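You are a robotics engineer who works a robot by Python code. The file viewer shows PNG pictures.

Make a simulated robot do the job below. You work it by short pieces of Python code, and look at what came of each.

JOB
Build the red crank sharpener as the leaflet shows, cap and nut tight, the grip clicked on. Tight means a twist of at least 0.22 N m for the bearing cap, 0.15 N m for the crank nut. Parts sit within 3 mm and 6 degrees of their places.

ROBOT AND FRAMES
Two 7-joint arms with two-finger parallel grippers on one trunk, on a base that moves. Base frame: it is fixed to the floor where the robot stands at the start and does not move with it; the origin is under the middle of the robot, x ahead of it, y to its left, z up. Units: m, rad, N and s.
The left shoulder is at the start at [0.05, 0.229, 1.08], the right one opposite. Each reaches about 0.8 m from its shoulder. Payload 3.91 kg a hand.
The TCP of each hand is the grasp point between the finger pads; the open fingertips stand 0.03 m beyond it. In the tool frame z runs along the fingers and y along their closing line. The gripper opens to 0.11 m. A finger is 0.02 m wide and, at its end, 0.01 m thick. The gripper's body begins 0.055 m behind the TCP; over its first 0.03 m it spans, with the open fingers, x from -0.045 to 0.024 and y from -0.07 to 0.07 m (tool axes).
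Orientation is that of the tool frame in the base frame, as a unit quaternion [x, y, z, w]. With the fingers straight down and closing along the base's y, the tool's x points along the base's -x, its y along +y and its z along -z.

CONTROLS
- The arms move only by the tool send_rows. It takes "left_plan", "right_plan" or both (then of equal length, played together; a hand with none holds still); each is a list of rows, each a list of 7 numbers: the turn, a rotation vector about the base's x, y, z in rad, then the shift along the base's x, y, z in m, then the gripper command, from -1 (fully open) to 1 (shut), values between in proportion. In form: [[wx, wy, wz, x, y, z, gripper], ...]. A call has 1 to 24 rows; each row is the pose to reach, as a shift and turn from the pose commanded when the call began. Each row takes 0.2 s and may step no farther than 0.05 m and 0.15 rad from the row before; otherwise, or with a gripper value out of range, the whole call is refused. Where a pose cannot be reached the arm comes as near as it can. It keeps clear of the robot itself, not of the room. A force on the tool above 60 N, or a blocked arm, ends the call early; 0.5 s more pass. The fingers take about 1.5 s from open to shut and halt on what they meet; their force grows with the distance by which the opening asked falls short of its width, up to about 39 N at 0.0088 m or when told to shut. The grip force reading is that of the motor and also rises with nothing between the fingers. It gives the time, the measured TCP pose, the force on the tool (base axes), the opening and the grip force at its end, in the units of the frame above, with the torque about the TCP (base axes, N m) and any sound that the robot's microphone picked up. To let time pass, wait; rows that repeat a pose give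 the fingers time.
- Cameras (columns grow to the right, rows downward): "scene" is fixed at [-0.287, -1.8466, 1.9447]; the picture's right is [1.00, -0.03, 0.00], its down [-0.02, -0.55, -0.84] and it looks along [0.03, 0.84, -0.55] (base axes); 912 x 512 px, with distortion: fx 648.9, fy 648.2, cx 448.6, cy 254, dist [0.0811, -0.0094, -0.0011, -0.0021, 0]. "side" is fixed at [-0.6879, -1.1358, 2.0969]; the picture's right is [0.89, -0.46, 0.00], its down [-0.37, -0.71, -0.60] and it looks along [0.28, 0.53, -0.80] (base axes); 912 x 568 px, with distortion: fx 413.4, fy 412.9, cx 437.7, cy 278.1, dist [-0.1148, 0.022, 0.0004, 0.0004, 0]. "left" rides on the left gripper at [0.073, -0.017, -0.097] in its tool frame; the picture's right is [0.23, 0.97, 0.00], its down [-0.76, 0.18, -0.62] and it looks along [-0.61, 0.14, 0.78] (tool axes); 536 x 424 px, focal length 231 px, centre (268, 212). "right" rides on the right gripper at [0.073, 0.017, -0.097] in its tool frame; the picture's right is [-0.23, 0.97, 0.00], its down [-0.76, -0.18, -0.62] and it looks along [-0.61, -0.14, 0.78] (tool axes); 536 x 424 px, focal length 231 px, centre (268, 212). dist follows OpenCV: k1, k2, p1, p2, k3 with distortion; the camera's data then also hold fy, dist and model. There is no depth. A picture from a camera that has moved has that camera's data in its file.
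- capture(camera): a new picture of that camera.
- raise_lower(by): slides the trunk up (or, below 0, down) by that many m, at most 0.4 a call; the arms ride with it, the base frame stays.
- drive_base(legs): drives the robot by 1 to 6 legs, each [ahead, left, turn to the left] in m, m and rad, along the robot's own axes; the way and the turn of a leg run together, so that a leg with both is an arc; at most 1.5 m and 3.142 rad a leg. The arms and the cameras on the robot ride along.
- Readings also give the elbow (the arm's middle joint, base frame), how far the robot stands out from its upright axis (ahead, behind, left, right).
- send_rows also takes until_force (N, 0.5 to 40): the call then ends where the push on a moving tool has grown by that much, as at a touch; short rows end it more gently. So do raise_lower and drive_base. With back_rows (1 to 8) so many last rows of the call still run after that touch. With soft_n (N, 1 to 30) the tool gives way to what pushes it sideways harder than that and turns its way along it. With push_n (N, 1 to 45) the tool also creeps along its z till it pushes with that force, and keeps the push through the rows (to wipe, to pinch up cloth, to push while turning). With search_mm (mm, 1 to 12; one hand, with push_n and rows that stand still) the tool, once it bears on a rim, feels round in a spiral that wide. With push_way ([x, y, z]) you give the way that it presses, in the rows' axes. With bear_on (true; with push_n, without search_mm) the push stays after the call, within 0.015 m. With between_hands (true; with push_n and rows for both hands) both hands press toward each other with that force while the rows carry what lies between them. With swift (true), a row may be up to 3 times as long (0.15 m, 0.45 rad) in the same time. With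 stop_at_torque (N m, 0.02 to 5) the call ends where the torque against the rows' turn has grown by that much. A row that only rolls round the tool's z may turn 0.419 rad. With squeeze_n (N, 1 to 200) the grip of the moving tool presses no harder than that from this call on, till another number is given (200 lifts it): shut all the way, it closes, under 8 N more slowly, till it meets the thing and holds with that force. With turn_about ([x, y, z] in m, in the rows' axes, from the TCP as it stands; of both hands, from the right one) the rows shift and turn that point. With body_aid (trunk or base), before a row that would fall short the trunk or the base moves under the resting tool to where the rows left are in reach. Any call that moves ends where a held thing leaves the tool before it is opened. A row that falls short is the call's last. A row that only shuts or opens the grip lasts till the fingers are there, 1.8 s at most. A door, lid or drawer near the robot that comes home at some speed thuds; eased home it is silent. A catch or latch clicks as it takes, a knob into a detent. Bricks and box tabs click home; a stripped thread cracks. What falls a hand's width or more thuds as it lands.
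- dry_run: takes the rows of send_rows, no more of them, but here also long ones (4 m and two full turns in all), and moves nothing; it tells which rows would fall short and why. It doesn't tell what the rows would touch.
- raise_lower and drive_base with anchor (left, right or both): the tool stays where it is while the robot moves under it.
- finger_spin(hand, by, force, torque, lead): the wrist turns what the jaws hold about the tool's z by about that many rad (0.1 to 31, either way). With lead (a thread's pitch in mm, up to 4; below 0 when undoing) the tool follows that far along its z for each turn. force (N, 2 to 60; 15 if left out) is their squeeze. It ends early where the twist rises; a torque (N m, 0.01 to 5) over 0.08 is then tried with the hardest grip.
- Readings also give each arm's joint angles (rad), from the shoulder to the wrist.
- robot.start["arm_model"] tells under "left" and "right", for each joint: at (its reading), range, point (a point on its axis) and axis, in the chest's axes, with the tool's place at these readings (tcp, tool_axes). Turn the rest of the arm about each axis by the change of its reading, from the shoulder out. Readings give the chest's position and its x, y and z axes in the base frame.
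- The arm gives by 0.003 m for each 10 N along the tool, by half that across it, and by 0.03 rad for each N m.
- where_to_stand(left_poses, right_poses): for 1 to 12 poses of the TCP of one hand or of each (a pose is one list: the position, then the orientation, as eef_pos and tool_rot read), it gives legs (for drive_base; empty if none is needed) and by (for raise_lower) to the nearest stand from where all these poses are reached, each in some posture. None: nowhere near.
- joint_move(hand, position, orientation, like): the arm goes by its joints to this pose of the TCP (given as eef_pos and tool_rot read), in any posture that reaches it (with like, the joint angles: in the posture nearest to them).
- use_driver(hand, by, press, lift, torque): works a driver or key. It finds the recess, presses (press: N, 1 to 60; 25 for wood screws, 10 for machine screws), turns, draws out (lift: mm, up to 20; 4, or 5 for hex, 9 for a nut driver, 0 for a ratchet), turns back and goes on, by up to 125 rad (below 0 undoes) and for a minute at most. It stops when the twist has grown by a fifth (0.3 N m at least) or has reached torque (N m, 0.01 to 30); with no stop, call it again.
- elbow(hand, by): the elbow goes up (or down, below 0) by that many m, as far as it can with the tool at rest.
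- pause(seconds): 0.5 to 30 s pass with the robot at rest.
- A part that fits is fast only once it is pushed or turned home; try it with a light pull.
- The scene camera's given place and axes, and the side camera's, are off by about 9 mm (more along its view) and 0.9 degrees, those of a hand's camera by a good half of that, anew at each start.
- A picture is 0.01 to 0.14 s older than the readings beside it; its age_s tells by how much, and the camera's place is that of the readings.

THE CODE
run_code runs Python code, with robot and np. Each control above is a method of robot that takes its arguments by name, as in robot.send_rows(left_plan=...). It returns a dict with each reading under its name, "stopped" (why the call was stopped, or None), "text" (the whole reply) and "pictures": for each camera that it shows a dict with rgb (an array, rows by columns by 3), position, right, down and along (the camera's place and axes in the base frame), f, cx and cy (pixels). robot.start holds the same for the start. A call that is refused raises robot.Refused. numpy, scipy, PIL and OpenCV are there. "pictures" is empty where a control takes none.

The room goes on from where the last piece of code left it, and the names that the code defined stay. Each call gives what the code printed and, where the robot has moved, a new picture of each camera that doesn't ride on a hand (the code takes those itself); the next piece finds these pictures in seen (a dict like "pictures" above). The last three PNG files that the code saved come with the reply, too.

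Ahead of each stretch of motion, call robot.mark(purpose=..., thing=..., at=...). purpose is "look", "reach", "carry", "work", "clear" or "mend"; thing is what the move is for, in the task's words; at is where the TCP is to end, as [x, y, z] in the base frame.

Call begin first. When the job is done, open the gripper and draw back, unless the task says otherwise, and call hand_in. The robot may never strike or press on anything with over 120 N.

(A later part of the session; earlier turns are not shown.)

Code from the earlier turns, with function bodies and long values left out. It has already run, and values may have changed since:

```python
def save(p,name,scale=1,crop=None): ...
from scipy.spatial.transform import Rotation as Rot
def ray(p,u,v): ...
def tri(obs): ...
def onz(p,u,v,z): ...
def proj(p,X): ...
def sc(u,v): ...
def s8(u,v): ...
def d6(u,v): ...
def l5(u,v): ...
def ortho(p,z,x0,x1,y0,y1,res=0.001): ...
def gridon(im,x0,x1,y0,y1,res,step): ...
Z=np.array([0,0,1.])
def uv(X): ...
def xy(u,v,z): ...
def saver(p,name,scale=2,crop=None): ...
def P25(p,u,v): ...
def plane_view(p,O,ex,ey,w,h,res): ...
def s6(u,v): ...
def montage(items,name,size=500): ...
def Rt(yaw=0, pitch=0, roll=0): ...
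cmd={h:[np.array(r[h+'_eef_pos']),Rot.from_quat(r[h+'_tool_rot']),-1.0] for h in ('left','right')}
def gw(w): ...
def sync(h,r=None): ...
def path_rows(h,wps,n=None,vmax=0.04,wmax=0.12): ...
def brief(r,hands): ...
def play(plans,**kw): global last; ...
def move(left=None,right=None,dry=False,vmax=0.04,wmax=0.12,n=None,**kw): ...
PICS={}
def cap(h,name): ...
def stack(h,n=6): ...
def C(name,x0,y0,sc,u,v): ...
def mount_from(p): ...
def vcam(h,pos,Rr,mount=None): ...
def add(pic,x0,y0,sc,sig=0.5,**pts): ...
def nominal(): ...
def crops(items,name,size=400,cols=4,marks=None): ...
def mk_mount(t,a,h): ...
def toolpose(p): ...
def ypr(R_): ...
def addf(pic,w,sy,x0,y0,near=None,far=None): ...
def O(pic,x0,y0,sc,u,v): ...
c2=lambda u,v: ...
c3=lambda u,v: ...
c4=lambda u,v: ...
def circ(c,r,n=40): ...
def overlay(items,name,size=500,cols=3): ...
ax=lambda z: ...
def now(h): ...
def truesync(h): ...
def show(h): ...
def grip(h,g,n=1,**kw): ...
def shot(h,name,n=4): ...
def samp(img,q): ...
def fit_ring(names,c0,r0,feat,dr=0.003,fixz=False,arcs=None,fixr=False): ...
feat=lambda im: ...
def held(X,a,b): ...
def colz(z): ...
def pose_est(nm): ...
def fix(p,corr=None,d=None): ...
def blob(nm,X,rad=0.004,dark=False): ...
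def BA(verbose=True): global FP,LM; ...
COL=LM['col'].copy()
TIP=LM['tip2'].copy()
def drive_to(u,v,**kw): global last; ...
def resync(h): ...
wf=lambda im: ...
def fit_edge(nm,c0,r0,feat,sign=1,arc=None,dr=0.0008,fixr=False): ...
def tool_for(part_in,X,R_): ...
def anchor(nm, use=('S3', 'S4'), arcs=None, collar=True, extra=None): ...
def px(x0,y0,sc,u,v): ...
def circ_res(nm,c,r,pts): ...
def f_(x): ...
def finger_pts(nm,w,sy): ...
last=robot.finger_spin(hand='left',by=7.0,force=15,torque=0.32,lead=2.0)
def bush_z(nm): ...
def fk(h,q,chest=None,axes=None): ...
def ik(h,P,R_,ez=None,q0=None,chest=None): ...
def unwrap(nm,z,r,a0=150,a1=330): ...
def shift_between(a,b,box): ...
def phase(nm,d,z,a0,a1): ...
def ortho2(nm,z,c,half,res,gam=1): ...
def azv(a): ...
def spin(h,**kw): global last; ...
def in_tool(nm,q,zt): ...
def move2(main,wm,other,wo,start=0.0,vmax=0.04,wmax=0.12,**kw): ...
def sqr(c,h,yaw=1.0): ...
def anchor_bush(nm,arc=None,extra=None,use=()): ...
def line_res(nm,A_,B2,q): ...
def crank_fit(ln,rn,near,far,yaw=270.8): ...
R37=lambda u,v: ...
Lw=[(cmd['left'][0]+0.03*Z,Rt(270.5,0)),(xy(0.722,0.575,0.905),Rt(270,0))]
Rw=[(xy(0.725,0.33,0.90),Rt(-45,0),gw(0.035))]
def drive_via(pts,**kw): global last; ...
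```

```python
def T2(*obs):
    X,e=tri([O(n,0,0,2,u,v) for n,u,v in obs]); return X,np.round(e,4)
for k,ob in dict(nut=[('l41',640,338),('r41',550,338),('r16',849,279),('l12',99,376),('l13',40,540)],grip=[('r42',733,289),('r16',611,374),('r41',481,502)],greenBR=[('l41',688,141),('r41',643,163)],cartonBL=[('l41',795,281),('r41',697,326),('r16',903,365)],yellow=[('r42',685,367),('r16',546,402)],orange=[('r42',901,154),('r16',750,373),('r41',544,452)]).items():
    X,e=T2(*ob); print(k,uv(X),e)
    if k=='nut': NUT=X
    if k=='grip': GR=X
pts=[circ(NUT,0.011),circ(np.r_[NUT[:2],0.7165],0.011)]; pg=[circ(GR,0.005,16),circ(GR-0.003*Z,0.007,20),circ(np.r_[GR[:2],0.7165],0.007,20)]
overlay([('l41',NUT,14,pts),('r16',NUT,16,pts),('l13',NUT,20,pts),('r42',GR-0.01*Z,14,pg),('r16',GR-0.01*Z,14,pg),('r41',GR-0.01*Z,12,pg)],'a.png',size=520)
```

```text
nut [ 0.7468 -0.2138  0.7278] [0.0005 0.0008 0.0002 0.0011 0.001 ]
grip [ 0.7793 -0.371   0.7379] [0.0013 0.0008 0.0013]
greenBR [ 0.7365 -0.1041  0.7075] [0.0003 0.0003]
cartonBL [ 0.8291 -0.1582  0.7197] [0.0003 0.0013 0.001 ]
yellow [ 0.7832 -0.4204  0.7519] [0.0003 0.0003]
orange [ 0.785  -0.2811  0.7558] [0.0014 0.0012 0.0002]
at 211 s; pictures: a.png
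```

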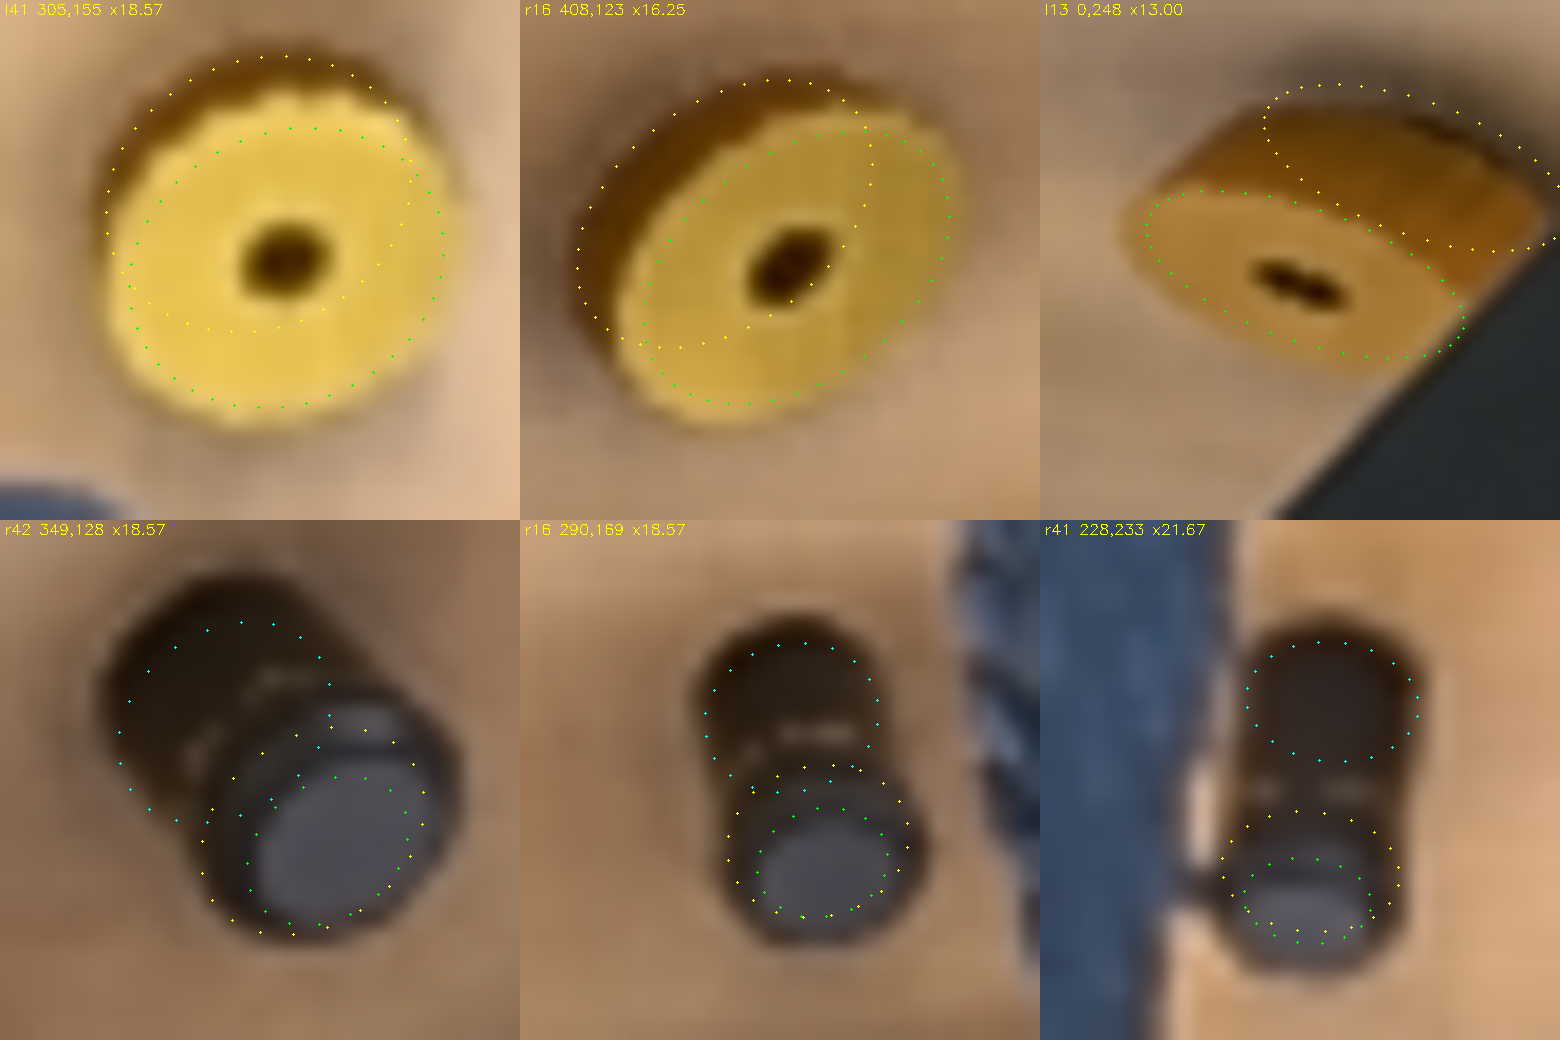

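```python
NUT=xy(0.7468,-0.2138,0.727); GR=xy(0.7792,-0.3705,0.7402)
Rw=[(xy(0.765,-0.378,0.85),Rt(-33,0)),(np.r_[GR[:2],0.79],Rt(-30,0),gw(0.031))]
Lw=[(xy(0.735,-0.205,0.85),Rt(270,0)),(np.r_[NUT[:2],0.782],Rt(270,0))]
d=move(left=Lw+[(np.r_[NUT[:2],0.748],)],right=Rw+[(np.r_[GR[:2],0.7545],)],dry=True)
if 'every row' in d['text']:
    robot.mark(purpose='reach',thing='crank nut and grip',at=list(Lw[-1][0]))
    move(left=Lw,right=Rw,vmax=0.03)
    shot('left','l42'); shot('right','r43')
    pts=[circ(NUT,0.0125),circ(NUT,0.003,10),circ(np.r_[NUT[:2],0.717],0.0125)]; pg=[circ(GR,0.0052,16),circ(GR-0.003*Z,0.008,20),circ(np.r_[GR[:2],0.717],0.008,20)]
    overlay([('l42',NUT,30,pts),('r43',GR-0.01*Z,30,pg)],'a.png',size=780)
```

```text
7 rows: every row is in reach
left uvz [ 0.7457 -0.2133  0.7806] yaw,pitch,roll [-90.   -0.2  -0. ] F [ 0.4 -0.3 -0.1] M [-0.02  0.   -0.02] w 0.0404 gf 0.0 q [1.314, 0.113, -1.484, 0.993, -1.817, 1.482, 2.456]
right uvz [ 0.779  -0.3715  0.791 ] yaw,pitch,roll [-29.9   0.1   0. ] F [-1.3  0.1 -0.3] M [-0.04  0.02  0.  ] w 0.0306 gf 0.0 q [1.372, 0.297, -1.534, 0.969, -1.717, 1.445, -1.946]
stopped: None t 213.3 chest [ 0.1895 -0.2393  1.0801]
left joints allow a turn about the tool's z of: [5.411, -0.524]
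right joints allow a turn about the tool's z of: [4.887, -1.047]
stops so far: 1
at 213 s; pictures: scene, side, a.png
```

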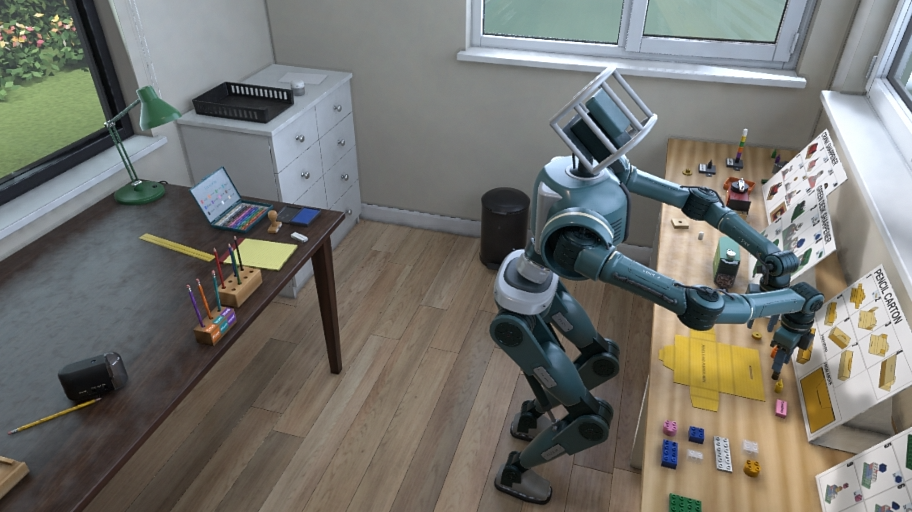

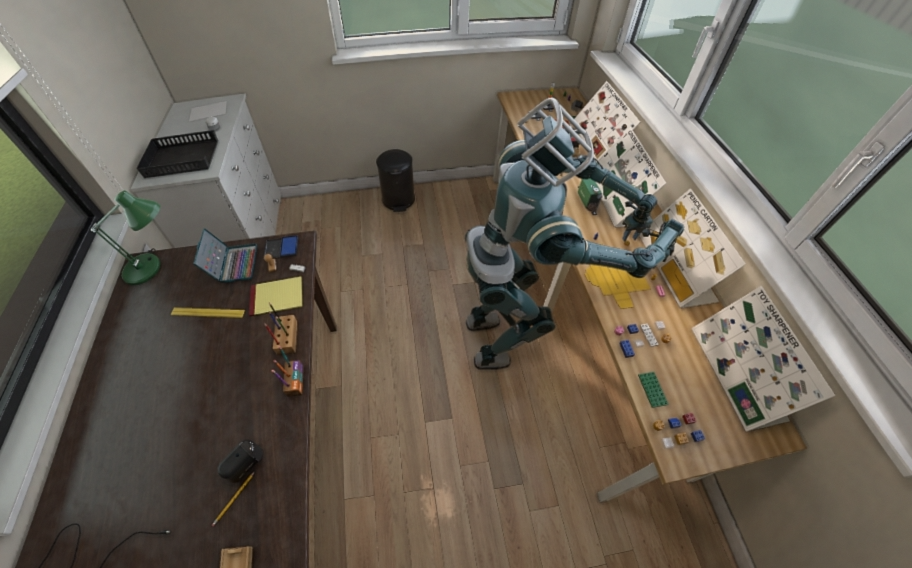

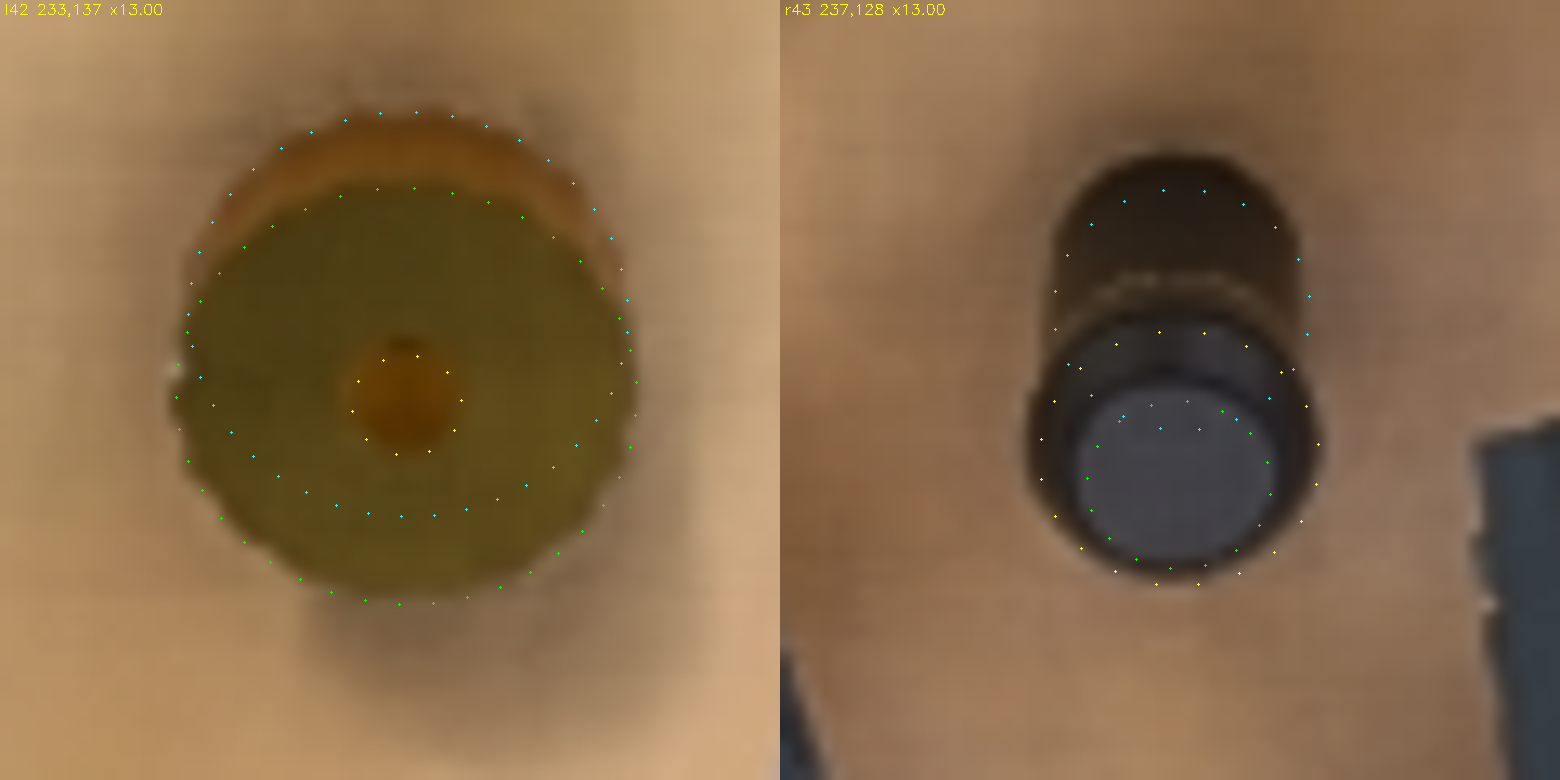

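```python
X,e=tri([O('r43',237,128,13,395,471),O('r42',349,128,520/28,343,323),O('r16',290,169,520/28,306,350),O('r41',228,233,520/24,265,405)]); print('grip top',uv(X),np.round(e,4))
GR=onz(*O('r43',237,128,13,395,471),X[2]); print(uv(GR))
def near_z(nm,q,c,r_):
    o,d=ray(fix(nm),*q); d0=(c-o)*[1,1,0]; d0/=np.linalg.norm(d0); return (o+d*((c-o)@d0-r_)/(d@d0))[2]
print('grip foot z',near_z('r43',px(237,128,13,395,151),GR,0.0082))
X,e=tri([O('l42',233,137,13,403,393),O('l41',305,155,520/28,285,262),O('r16',408,123,16.25,270,267),O('l13',0,248,13,258,285),O('r41',0,0,2,550,338)]); print('nut top',uv(X),np.round(e,4))
NUT=onz(*O('l42',233,137,13,403,391),X[2]); print(uv(NUT),'nut foot z',near_z('l42',px(233,137,13,400,110),NUT,0.0126))
print(uv(fix('l42')['P']),uv(fix('r43')['P']))
```

```text
grip top [ 0.7786 -0.3703  0.7404] [0.0004 0.0006 0.0006 0.0008]
[ 0.7783 -0.37    0.7404]
grip foot z 0.7141582117722078
nut top [ 0.7466 -0.2137  0.728 ] [0.001  0.0005 0.0006 0.0007 0.0008]
[ 0.7463 -0.2125  0.728 ] nut foot z 0.7204254598703081
[ 0.7458 -0.2143  0.7809] [ 0.7786 -0.3715  0.7908]
at 213 s; pictures: none, as the robot has not moved
```

```python
GR=xy(0.7784,-0.3701,0.7404); NUT=xy(0.7463,-0.2134,0.7265)
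for h,nm in (('left','l42'),('right','r43')): cmd[h][0]=fix(nm)['P'].copy(); cmd[h][1]=fix(nm)['R']
robot.mark(purpose='reach',thing='crank nut and grip',at=list(np.r_[NUT[:2],0.749]))
move(left=[(np.r_[NUT[:2],0.749],Rt(270,0),gw(0.036))],right=[(np.r_[GR[:2],0.7545],Rt(-30,0),gw(0.027))],vmax=0.014)
shot('left','l43'); shot('right','r44')
play({'left':np.array([[0,0,0,0,0,0,1.0]]),'right':np.array([[0,0,0,0,0,0,1.0]])},squeeze_n=200)
shot('left','l44'); shot('right','r45')
crops([('l43',264,190,40),('r44',264,195,40),('l44',264,190,40),('r45',264,195,40)],'a.png',size=640,cols=2)
print(uv(fix('l44')['P']),uv(fix('r45')['P']))
```

```text
left uvz [ 0.7473 -0.2132  0.7484] yaw,pitch,roll [-89.9  -0.2  -0. ] F [0.2 0.5 0.4] M [ 0.02 -0.    0.01] w 0.0366 gf 0.1 q [1.267, 0.091, -1.503, 0.929, -1.838, 1.422, 2.426]
right uvz [ 0.7798 -0.3694  0.7548] yaw,pitch,roll [-29.9   0.1   0. ] F [ 0.1  0.3 -0.3] M [0.02 0.01 0.02] w 0.0278 gf 0.0 q [1.316, 0.262, -1.552, 0.899, -1.737, 1.382, -1.972]
stopped: None t 214.6 chest [ 0.1893 -0.2394  1.0801]
left joints allow a turn about the tool's z of: [5.411, -0.524]
right joints allow a turn about the tool's z of: [5.061, -1.047]
stops so far: 1
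left uvz [ 0.7473 -0.2132  0.7483] yaw,pitch,roll [-90.3  -0.1  -0.1] F [-0.3 -0.1 -0.2] M [-0.01 -0.    0.04] w 0.0232 gf 39.0 q [1.267, 0.091, -1.504, 0.929, -1.838, 1.422, 2.417]
right uvz [ 0.7799 -0.3693  0.7548] yaw,pitch,roll [-29.9   0.1   0. ] F [ 0.7 -0.2  0.4] M [ 0.01 -0.03 -0.01] w 0.0155 gf 39.4 q [1.316, 0.262, -1.552, 0.901, -1.737, 1.382, -1.972]
stopped: None t 215.3 chest [ 0.1894 -0.2393  1.0801]
left joints allow a turn about the tool's z of: [5.411, -0.524]
right joints allow a turn about the tool's z of: [5.061, -1.047]
stops so far: 1
[ 0.7474 -0.2137  0.748 ] [ 0.7799 -0.3696  0.7547]
at 215 s; pictures: scene, side, a.png
```

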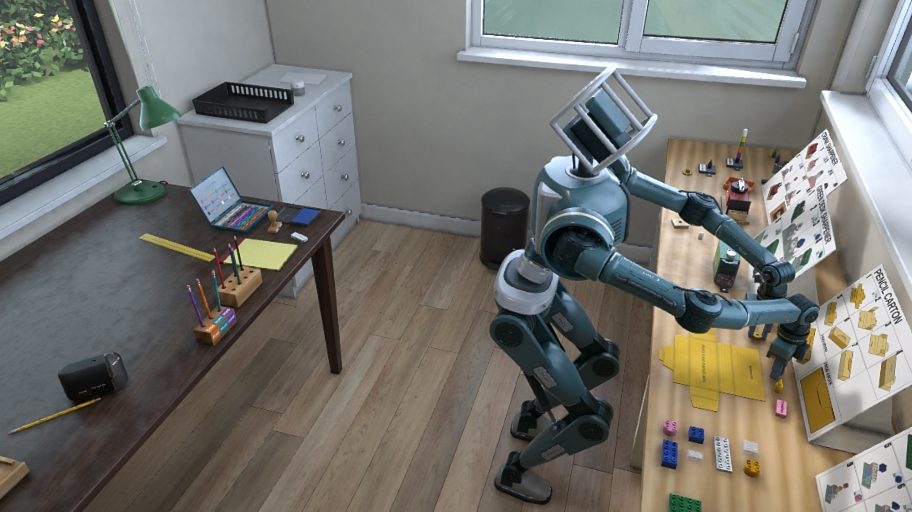

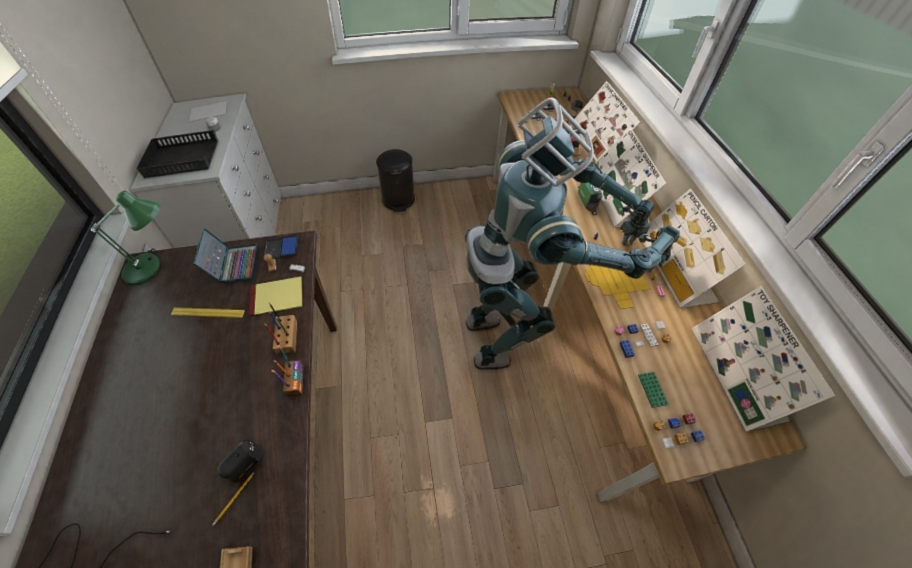

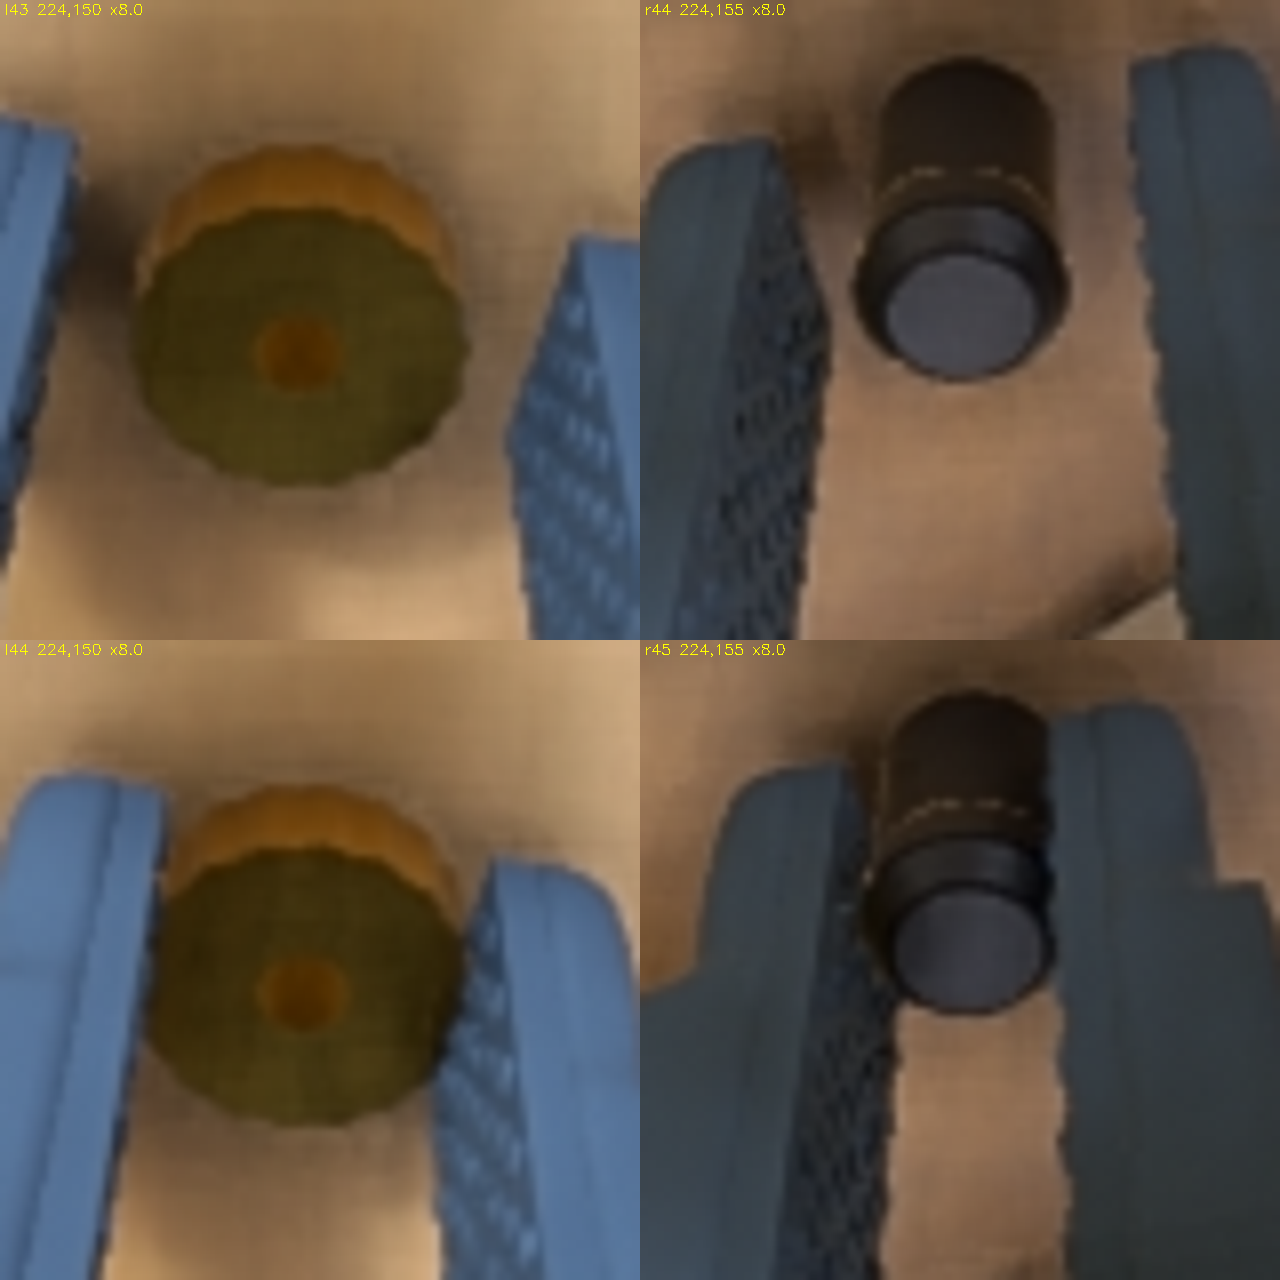

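```python
NUT_q=px(224,150,8,304,987-640); GR_q=px(224,155,8,968-640,951-640)
NUT_in=in_tool('l44',NUT_q,0.0218); GR_in=in_tool('r45',GR_q,0.0143); print(NUT_in,GR_in)
chest=xy(0.25,0.5,1.08)
for yaw,pit in ((-90,-72),(-100,-72),(-110,-72)):
    Rw_=Rt(yaw,pit); tipc=xy(0.702,0.527,0.819); Pw=tipc-Rw_.apply([0,0,0.03])
    q=np.array([1.506,0.693,-1.456,1.723,-1.613,1.649,-1.339])
    for t in np.linspace(0,1,8):
        Rk=Rot.from_rotvec((Rw_*Rt(-45,0).inv()).as_rotvec()*t)*Rt(-45,0)
        q,e,err=ik('right',xy(0.725,0.33,0.9)*(1-t)+Pw*t,Rk,1.07,q,chest)
        print(yaw,round(t,2),np.round(q,2),e,round(err,4))
```

```text
[ 0.0003 -0.      0.0218] [-0.0003 -0.0003  0.0143]
-90 0.0 [ 1.52  0.69 -1.48  1.71 -1.6   1.64 -1.35] [0.5491 0.087  1.07  ] 0.0
-90 0.14 [ 1.53  0.7  -1.52  1.68 -1.45  1.49 -1.29] [0.5477 0.0851 1.07  ] 0.0
-90 0.29 [ 1.53  0.71 -1.59  1.66 -1.3   1.31 -1.26] [0.5457 0.0824 1.07  ] 0.0
-90 0.43 [ 1.54  0.72 -1.68  1.65 -1.14  1.12 -1.27] [0.5441 0.0804 1.07  ] 0.0
-90 0.57 [ 1.55  0.72 -1.79  1.64 -0.93  0.92 -1.33] [0.5443 0.0807 1.07  ] 0.0
-90 0.71 [ 1.56  0.7  -1.92  1.64 -0.65  0.72 -1.48] [0.5478 0.0853 1.07  ] 0.0
-90 0.86 [ 1.57  0.65 -2.06  1.63 -0.18  0.57 -1.81] [0.556  0.0968 1.07  ] 0.0
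-90 1.0 [ 1.58  0.56 -2.23  1.62  0.49  0.56 -2.33] [0.5698 0.1192 1.07  ] 0.0
-100 0.0 [ 1.52  0.69 -1.48  1.71 -1.6   1.64 -1.35] [0.5491 0.087  1.07  ] 0.0
-100 0.14 [ 1.53  0.71 -1.52  1.7  -1.46  1.47 -1.26] [0.5456 0.0824 1.07  ] 0.0
-100 0.29 [ 1.53  0.73 -1.59  1.7  -1.33  1.27 -1.21] [0.5413 0.0768 1.07  ] 0.0
-100 0.43 [ 1.54  0.75 -1.68  1.71 -1.19  1.05 -1.17] [0.5373 0.0719 1.07  ] 0.0
-100 0.57 [ 1.55  0.76 -1.79  1.73 -1.03  0.81 -1.19] [0.5354 0.0697 1.07  ] 0.0
-100 0.71 [ 1.56  0.75 -1.92  1.75 -0.77  0.56 -1.31] [0.5376 0.0723 1.07  ] 0.0
-100 0.86 [ 1.57  0.7  -2.07  1.77 -0.18  0.35 -1.77] [0.5461 0.083  1.07  ] 0.0
-100 1.0 [ 1.58  0.61 -2.24  1.77  0.91  0.37 -2.71] [0.5621 0.1061 1.07  ] 0.0
-110 0.0 [ 1.52  0.69 -1.48  1.71 -1.6   1.64 -1.35] [0.5491 0.087  1.07  ] 0.0
-110 0.14 [ 1.53  0.72 -1.52  1.71 -1.48  1.45 -1.23] [0.5437 0.0799 1.07  ] 0.0
-110 0.29 [ 1.53  0.75 -1.59  1.74 -1.36  1.24 -1.14] [0.5371 0.0717 1.07  ] 0.0
-110 0.43 [ 1.54  0.78 -1.68  1.77 -1.26  0.99 -1.07] [0.531  0.0646 1.07  ] 0.0
-110 0.57 [ 1.55  0.8  -1.8   1.82 -1.16  0.71 -1.02] [0.5276 0.0609 1.07  ] 0.0
-110 0.71 [ 1.56  0.79 -1.93  1.86 -0.99  0.41 -1.05] [0.5297 0.0631 1.07  ] 0.0
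-110 0.86 [ 1.57  0.73 -2.09  1.89 -0.11  0.12 -1.8 ] [0.5399 0.0751 1.07  ] 0.0
-110 1.0 [ 1.58  0.62 -2.25  1.9   1.7   0.34 -3.45] [0.5598 0.1026 1.07  ] 0.0
at 215 s; pictures: none, as the robot has not moved
```

```python
for h in ('left','right'): resync(h)
Lw=[(cmd['left'][0]+0.06*Z,Rt(270,0)),(xy(0.665,-0.175,0.905),Rt(270,0))]
Rw=[(cmd['right'][0]+0.06*Z,Rt(-30,0)),(xy(0.65,-0.42,0.90),Rt(-55,-10))]
d=move(left=Lw,right=Rw,dry=True)
if 'every row' in d['text']:
    robot.mark(purpose='carry',thing='crank nut',at=list(xy(0.725,0.565,0.905)))
    move(left=Lw,right=Rw,vmax=0.035)
    if abs(last['right_gripper_width']-0.0155)<0.002 and abs(last['left_gripper_width']-0.0232)<0.002:
        drive_via([(0.19,0.10),(0.25,0.50)])
        shot('left','l45'); shot('right','r46')
        saver(PICS['l45'],'l.png',2); saver(PICS['r46'],'r.png',2)
```

```text
7 rows: every row is in reach
left uvz [ 0.6655 -0.1732  0.9071] yaw,pitch,roll [-89.9   0.4   0.1] F [ 0.2 -0.3 -1. ] M [-0.02  0.02 -0.01] w 0.0232 gf 38.9 q [1.457, 0.408, -1.367, 1.599, -1.672, 1.724, 2.749]
right uvz [ 0.6497 -0.4196  0.8995] yaw,pitch,roll [-55.2 -10.2   0.3] F [-0.5  0.2 -0.2] M [ 0.01  0.03 -0.01] w 0.0155 gf 39.7 q [1.443, 0.777, -1.381, 1.716, -1.478, 1.625, -1.243]
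stopped: None t 217.4 chest [ 0.1895 -0.2393  1.0801]
left joints allow a turn about the tool's z of: [5.76, -0.175]
right joints allow a turn about the tool's z of: [4.189, -1.745]
stops so far: 1
left uvz [0.7246 0.5647 0.9059] yaw,pitch,roll [-90.    0.4   0.1] F [ 0.1  0.8 -0.4] M [-0.01 -0.01 -0.02] w 0.0232 gf 39.2 q [1.456, 0.407, -1.367, 1.597, -1.672, 1.724, 2.749]
right uvz [0.7081 0.319  0.8996] yaw,pitch,roll [-55.1 -10.2   0.2] F [ 0.2  0.6 -1.1] M [-0.02 -0.04  0.  ] w 0.0155 gf 38.8 q [1.443, 0.777, -1.381, 1.712, -1.478, 1.627, -1.246]
stopped: None t 224.6 chest [0.248  0.4999 1.081 ]
stops so far: 1
at 225 s; pictures: scene, side, l.png, r.png
```

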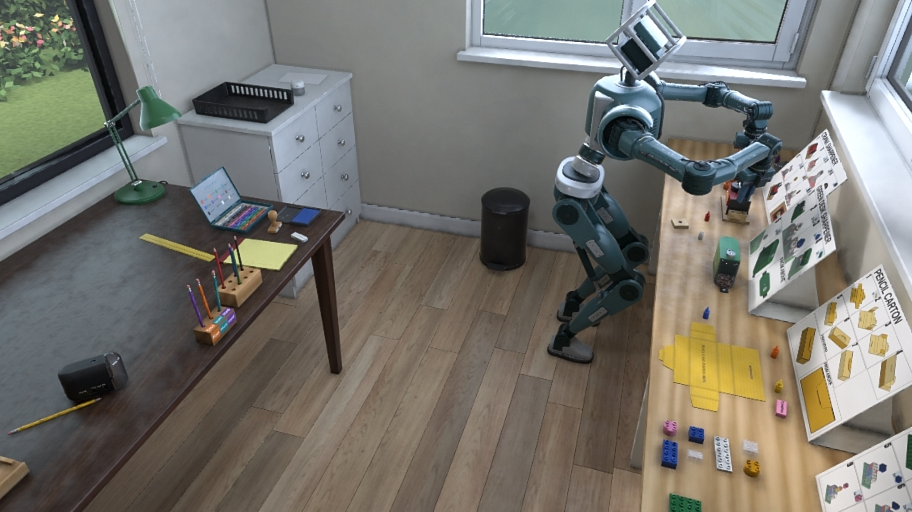

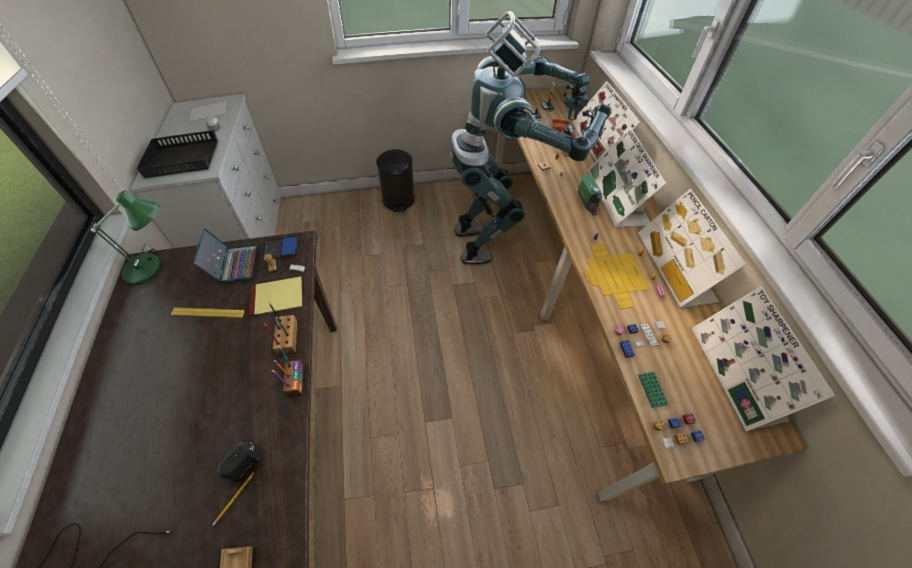

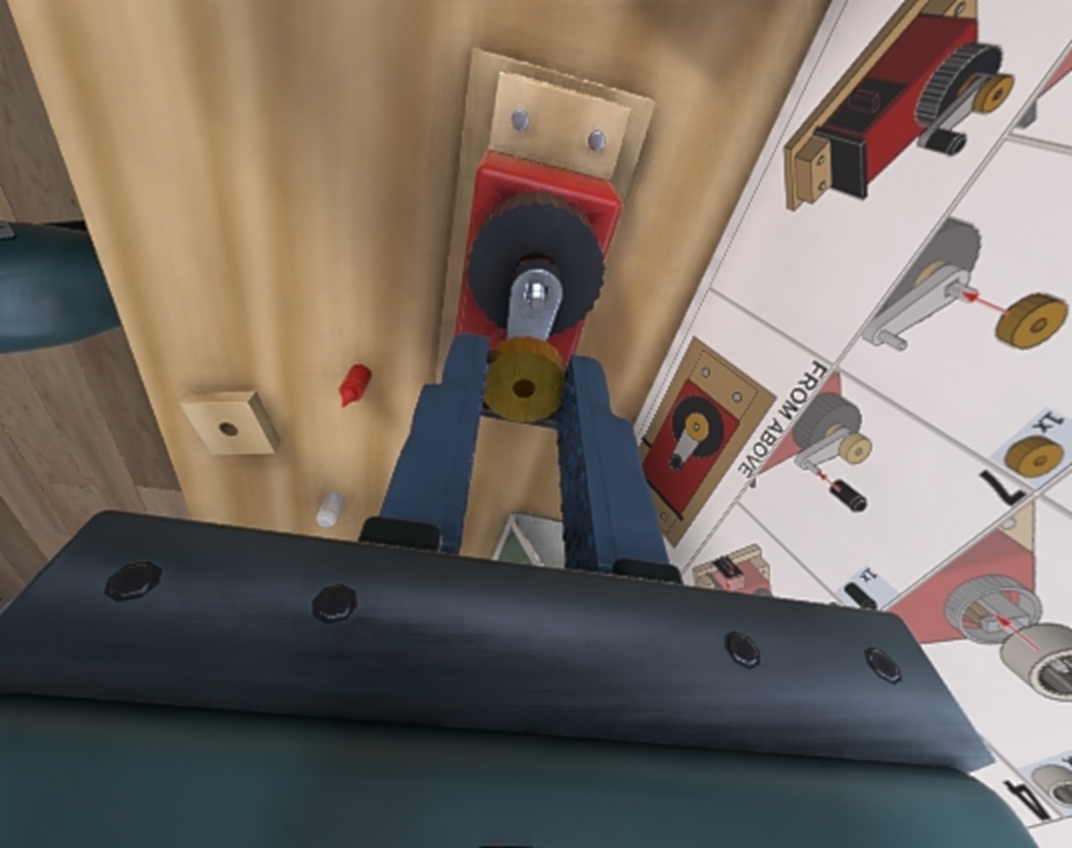

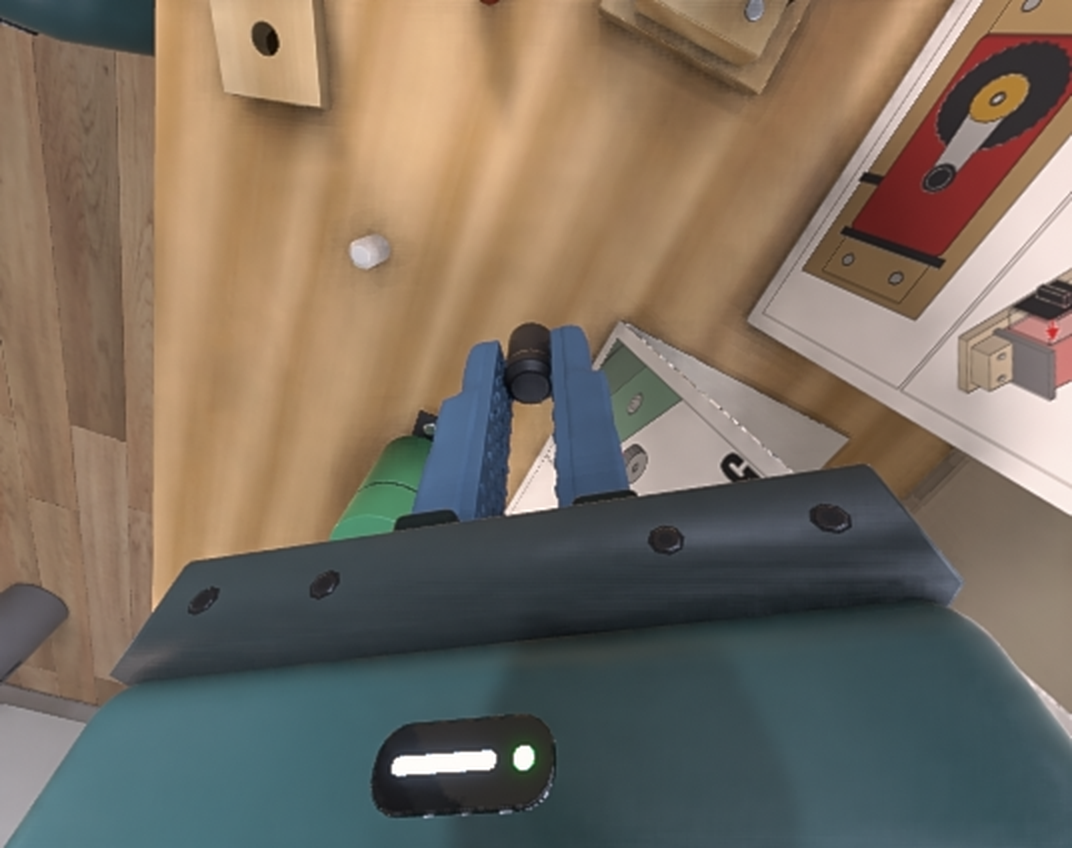

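```python
anchor('l45',collar=False); p=fix('l45'); cmd['left'][0]=p['P'].copy(); cmd['left'][1]=p['R']
AX=(TIP+COL)/2
def axz(z): return np.r_[AX[:2],z]
Rl=Rt(270,-0.15,-0.05); T=tool_for(NUT_in,axz(0.850),Rl)
RW=Rt(-90,-72)
def wedge(u,v,z): return xy(u,v,z)-RW.apply([0,0,0.03])
Rw=[(xy(0.70,0.40,0.875),Rt(-78,-45)),(wedge(0.696,0.505,0.828),RW)]
Lw=[(T,Rl)]
d=move(left=Lw,right=Rw+[(wedge(0.702,0.527,0.819),RW)],dry=True)
if 'every row' in d['text']:
    robot.mark(purpose='carry',thing='crank nut',at=list(T))
    move(left=Lw,right=Rw,vmax=0.03)
    shot('left','l46'); shot('right','r47')
    saver(PICS['r47'],'r.png',2)
    crops([('l46',264,180,60),('r47',275,215,60)],'a.png',size=780)
```

```text
l45 anchored on 2 shift [-0.0003  0.     -0.    ] res [-0.  -0.3 -0.2  0.3]
15 rows: every row is in reach
left uvz [0.7253 0.5707 0.8725] yaw,pitch,roll [-89.9  -0.    0. ] F [-0.9 -0.  -0.7] M [-0.   -0.05 -0.05] w 0.0232 gf 39.1 q [1.405, 0.419, -1.401, 1.592, -1.721, 1.674, 2.73]
right uvz [0.6977 0.477  0.8369] yaw,pitch,roll [-89.5 -72.2   0.6] F [ 0.  -0.1 -0.3] M [-0.03 -0.   -0.02] w 0.0155 gf 39.1 q [0.785, 0.688, -1.08, 1.665, -1.016, 0.787, -1.267]
stopped: None t 227.7 chest [0.248  0.5001 1.081 ]
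left joints allow a turn about the tool's z of: [5.585, -0.175]
right joints allow a turn about the tool's z of: [5.585, -1.745]
stops so far: 1
at 228 s; pictures: scene, side, r.png, a.png
```

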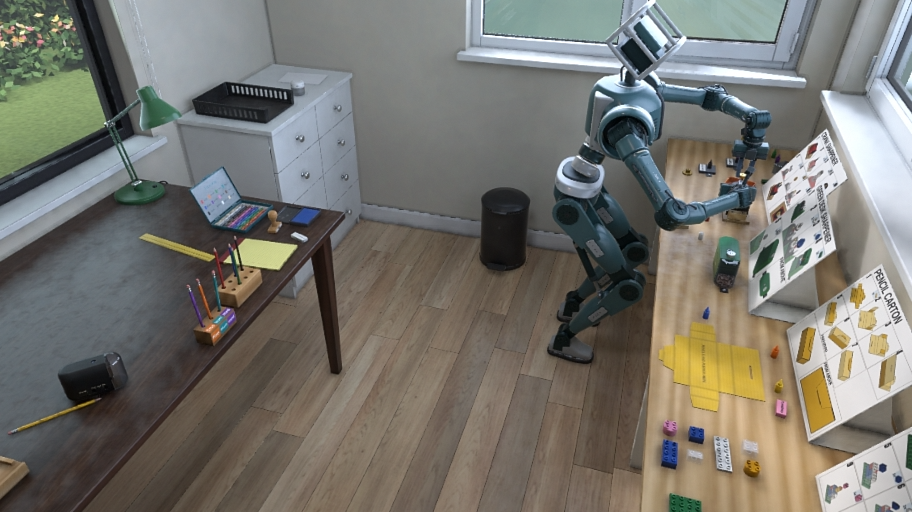

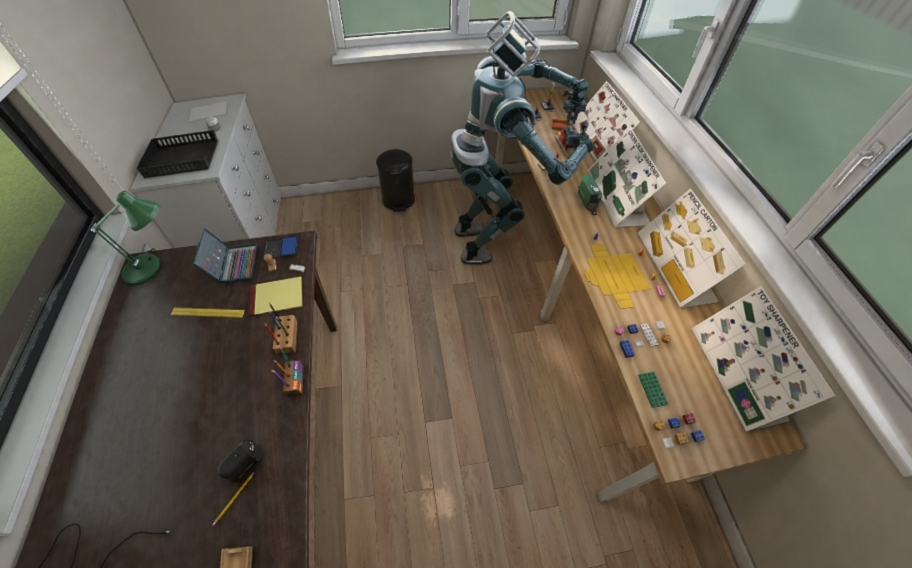

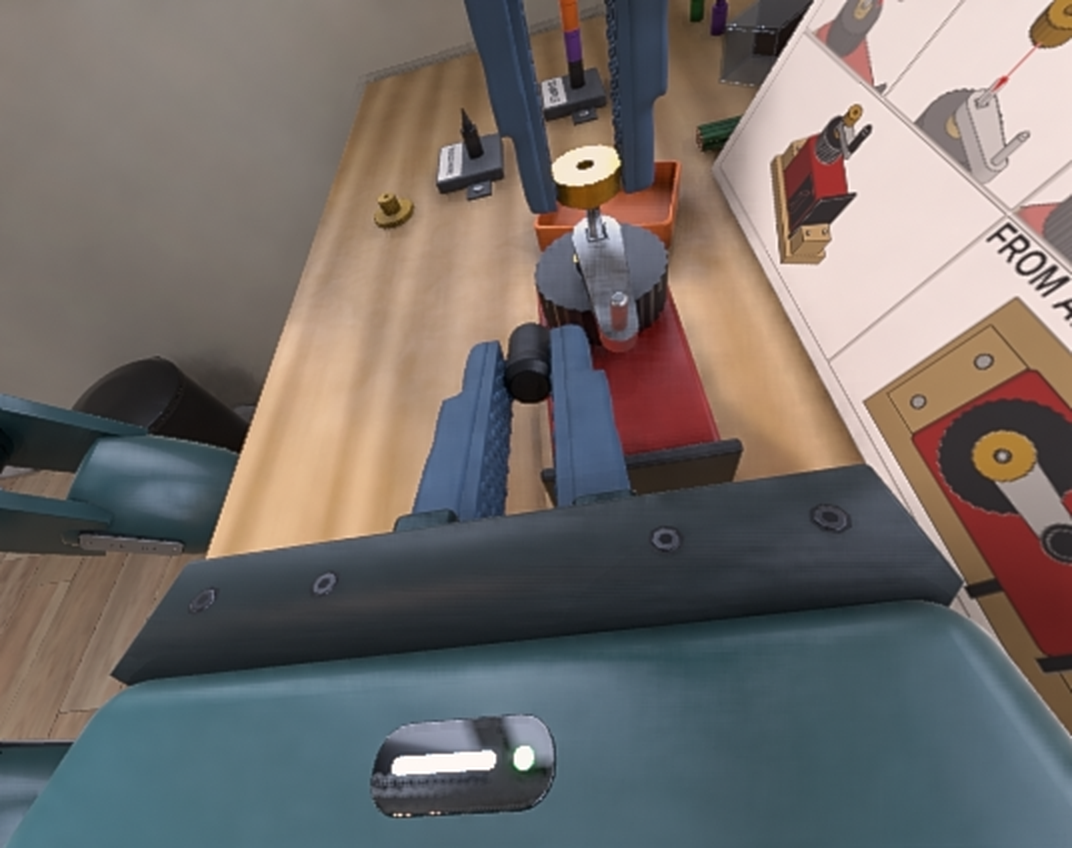

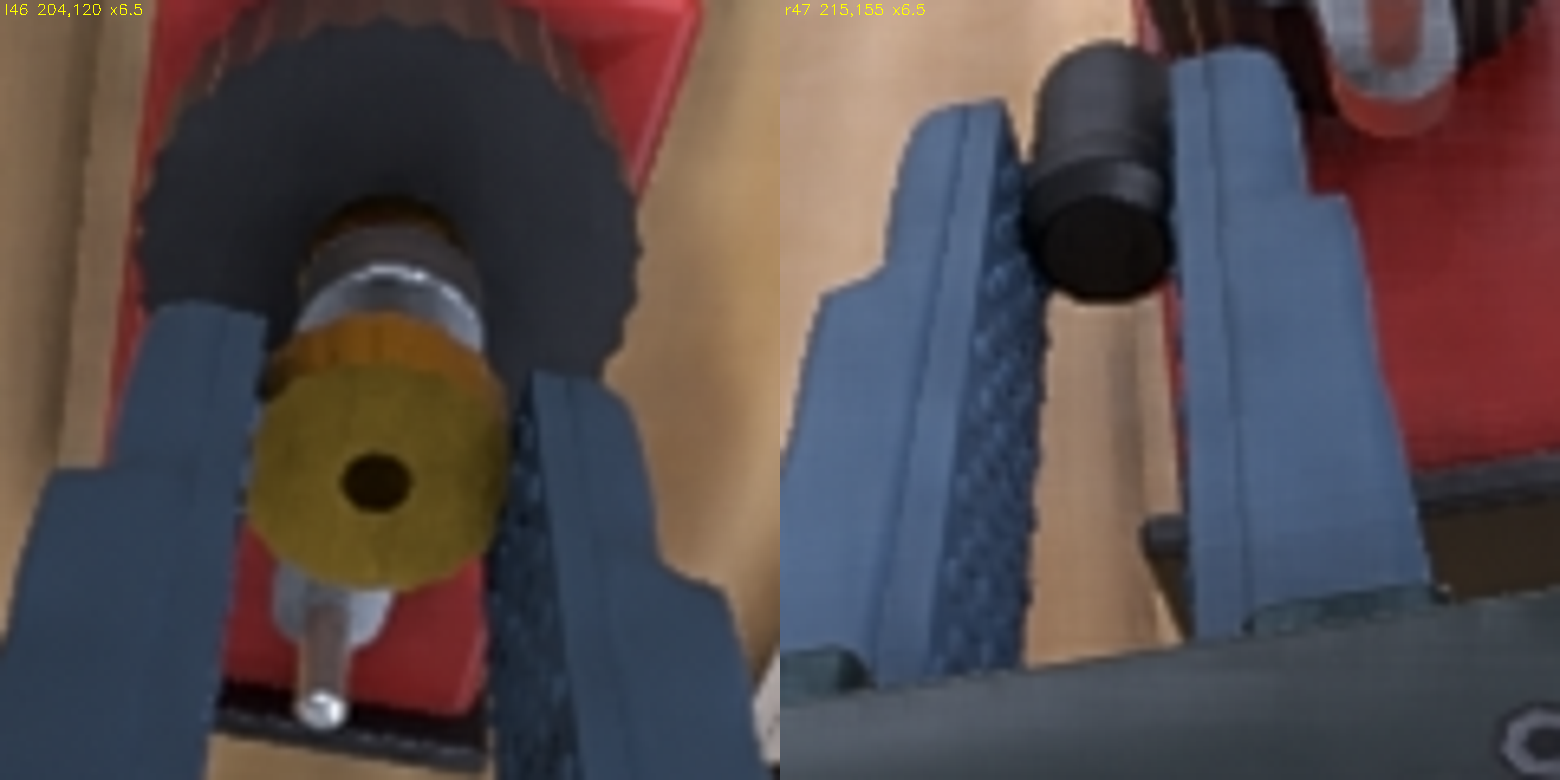

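```python
shot('left','l48'); shot('right','r48')
saver(PICS['l48'],'a.png'); saver(PICS['r48'],'b.png')
for n in ['l46','l48','r47','r48']:
    q=fix(n); print(n,uv(q['P']),uv(q['position']))
```

```text
l46 [0.7259 0.5703 0.8724] [0.712  0.6465 0.966 ]
l48 [0.7259 0.5703 0.8724] [0.712  0.6465 0.966 ]
r47 [0.6963 0.4771 0.8376] [0.7157 0.4021 0.9427]
r48 [0.6963 0.4771 0.8376] [0.7157 0.4021 0.9427]
at 228 s; pictures: a.png, b.png
```

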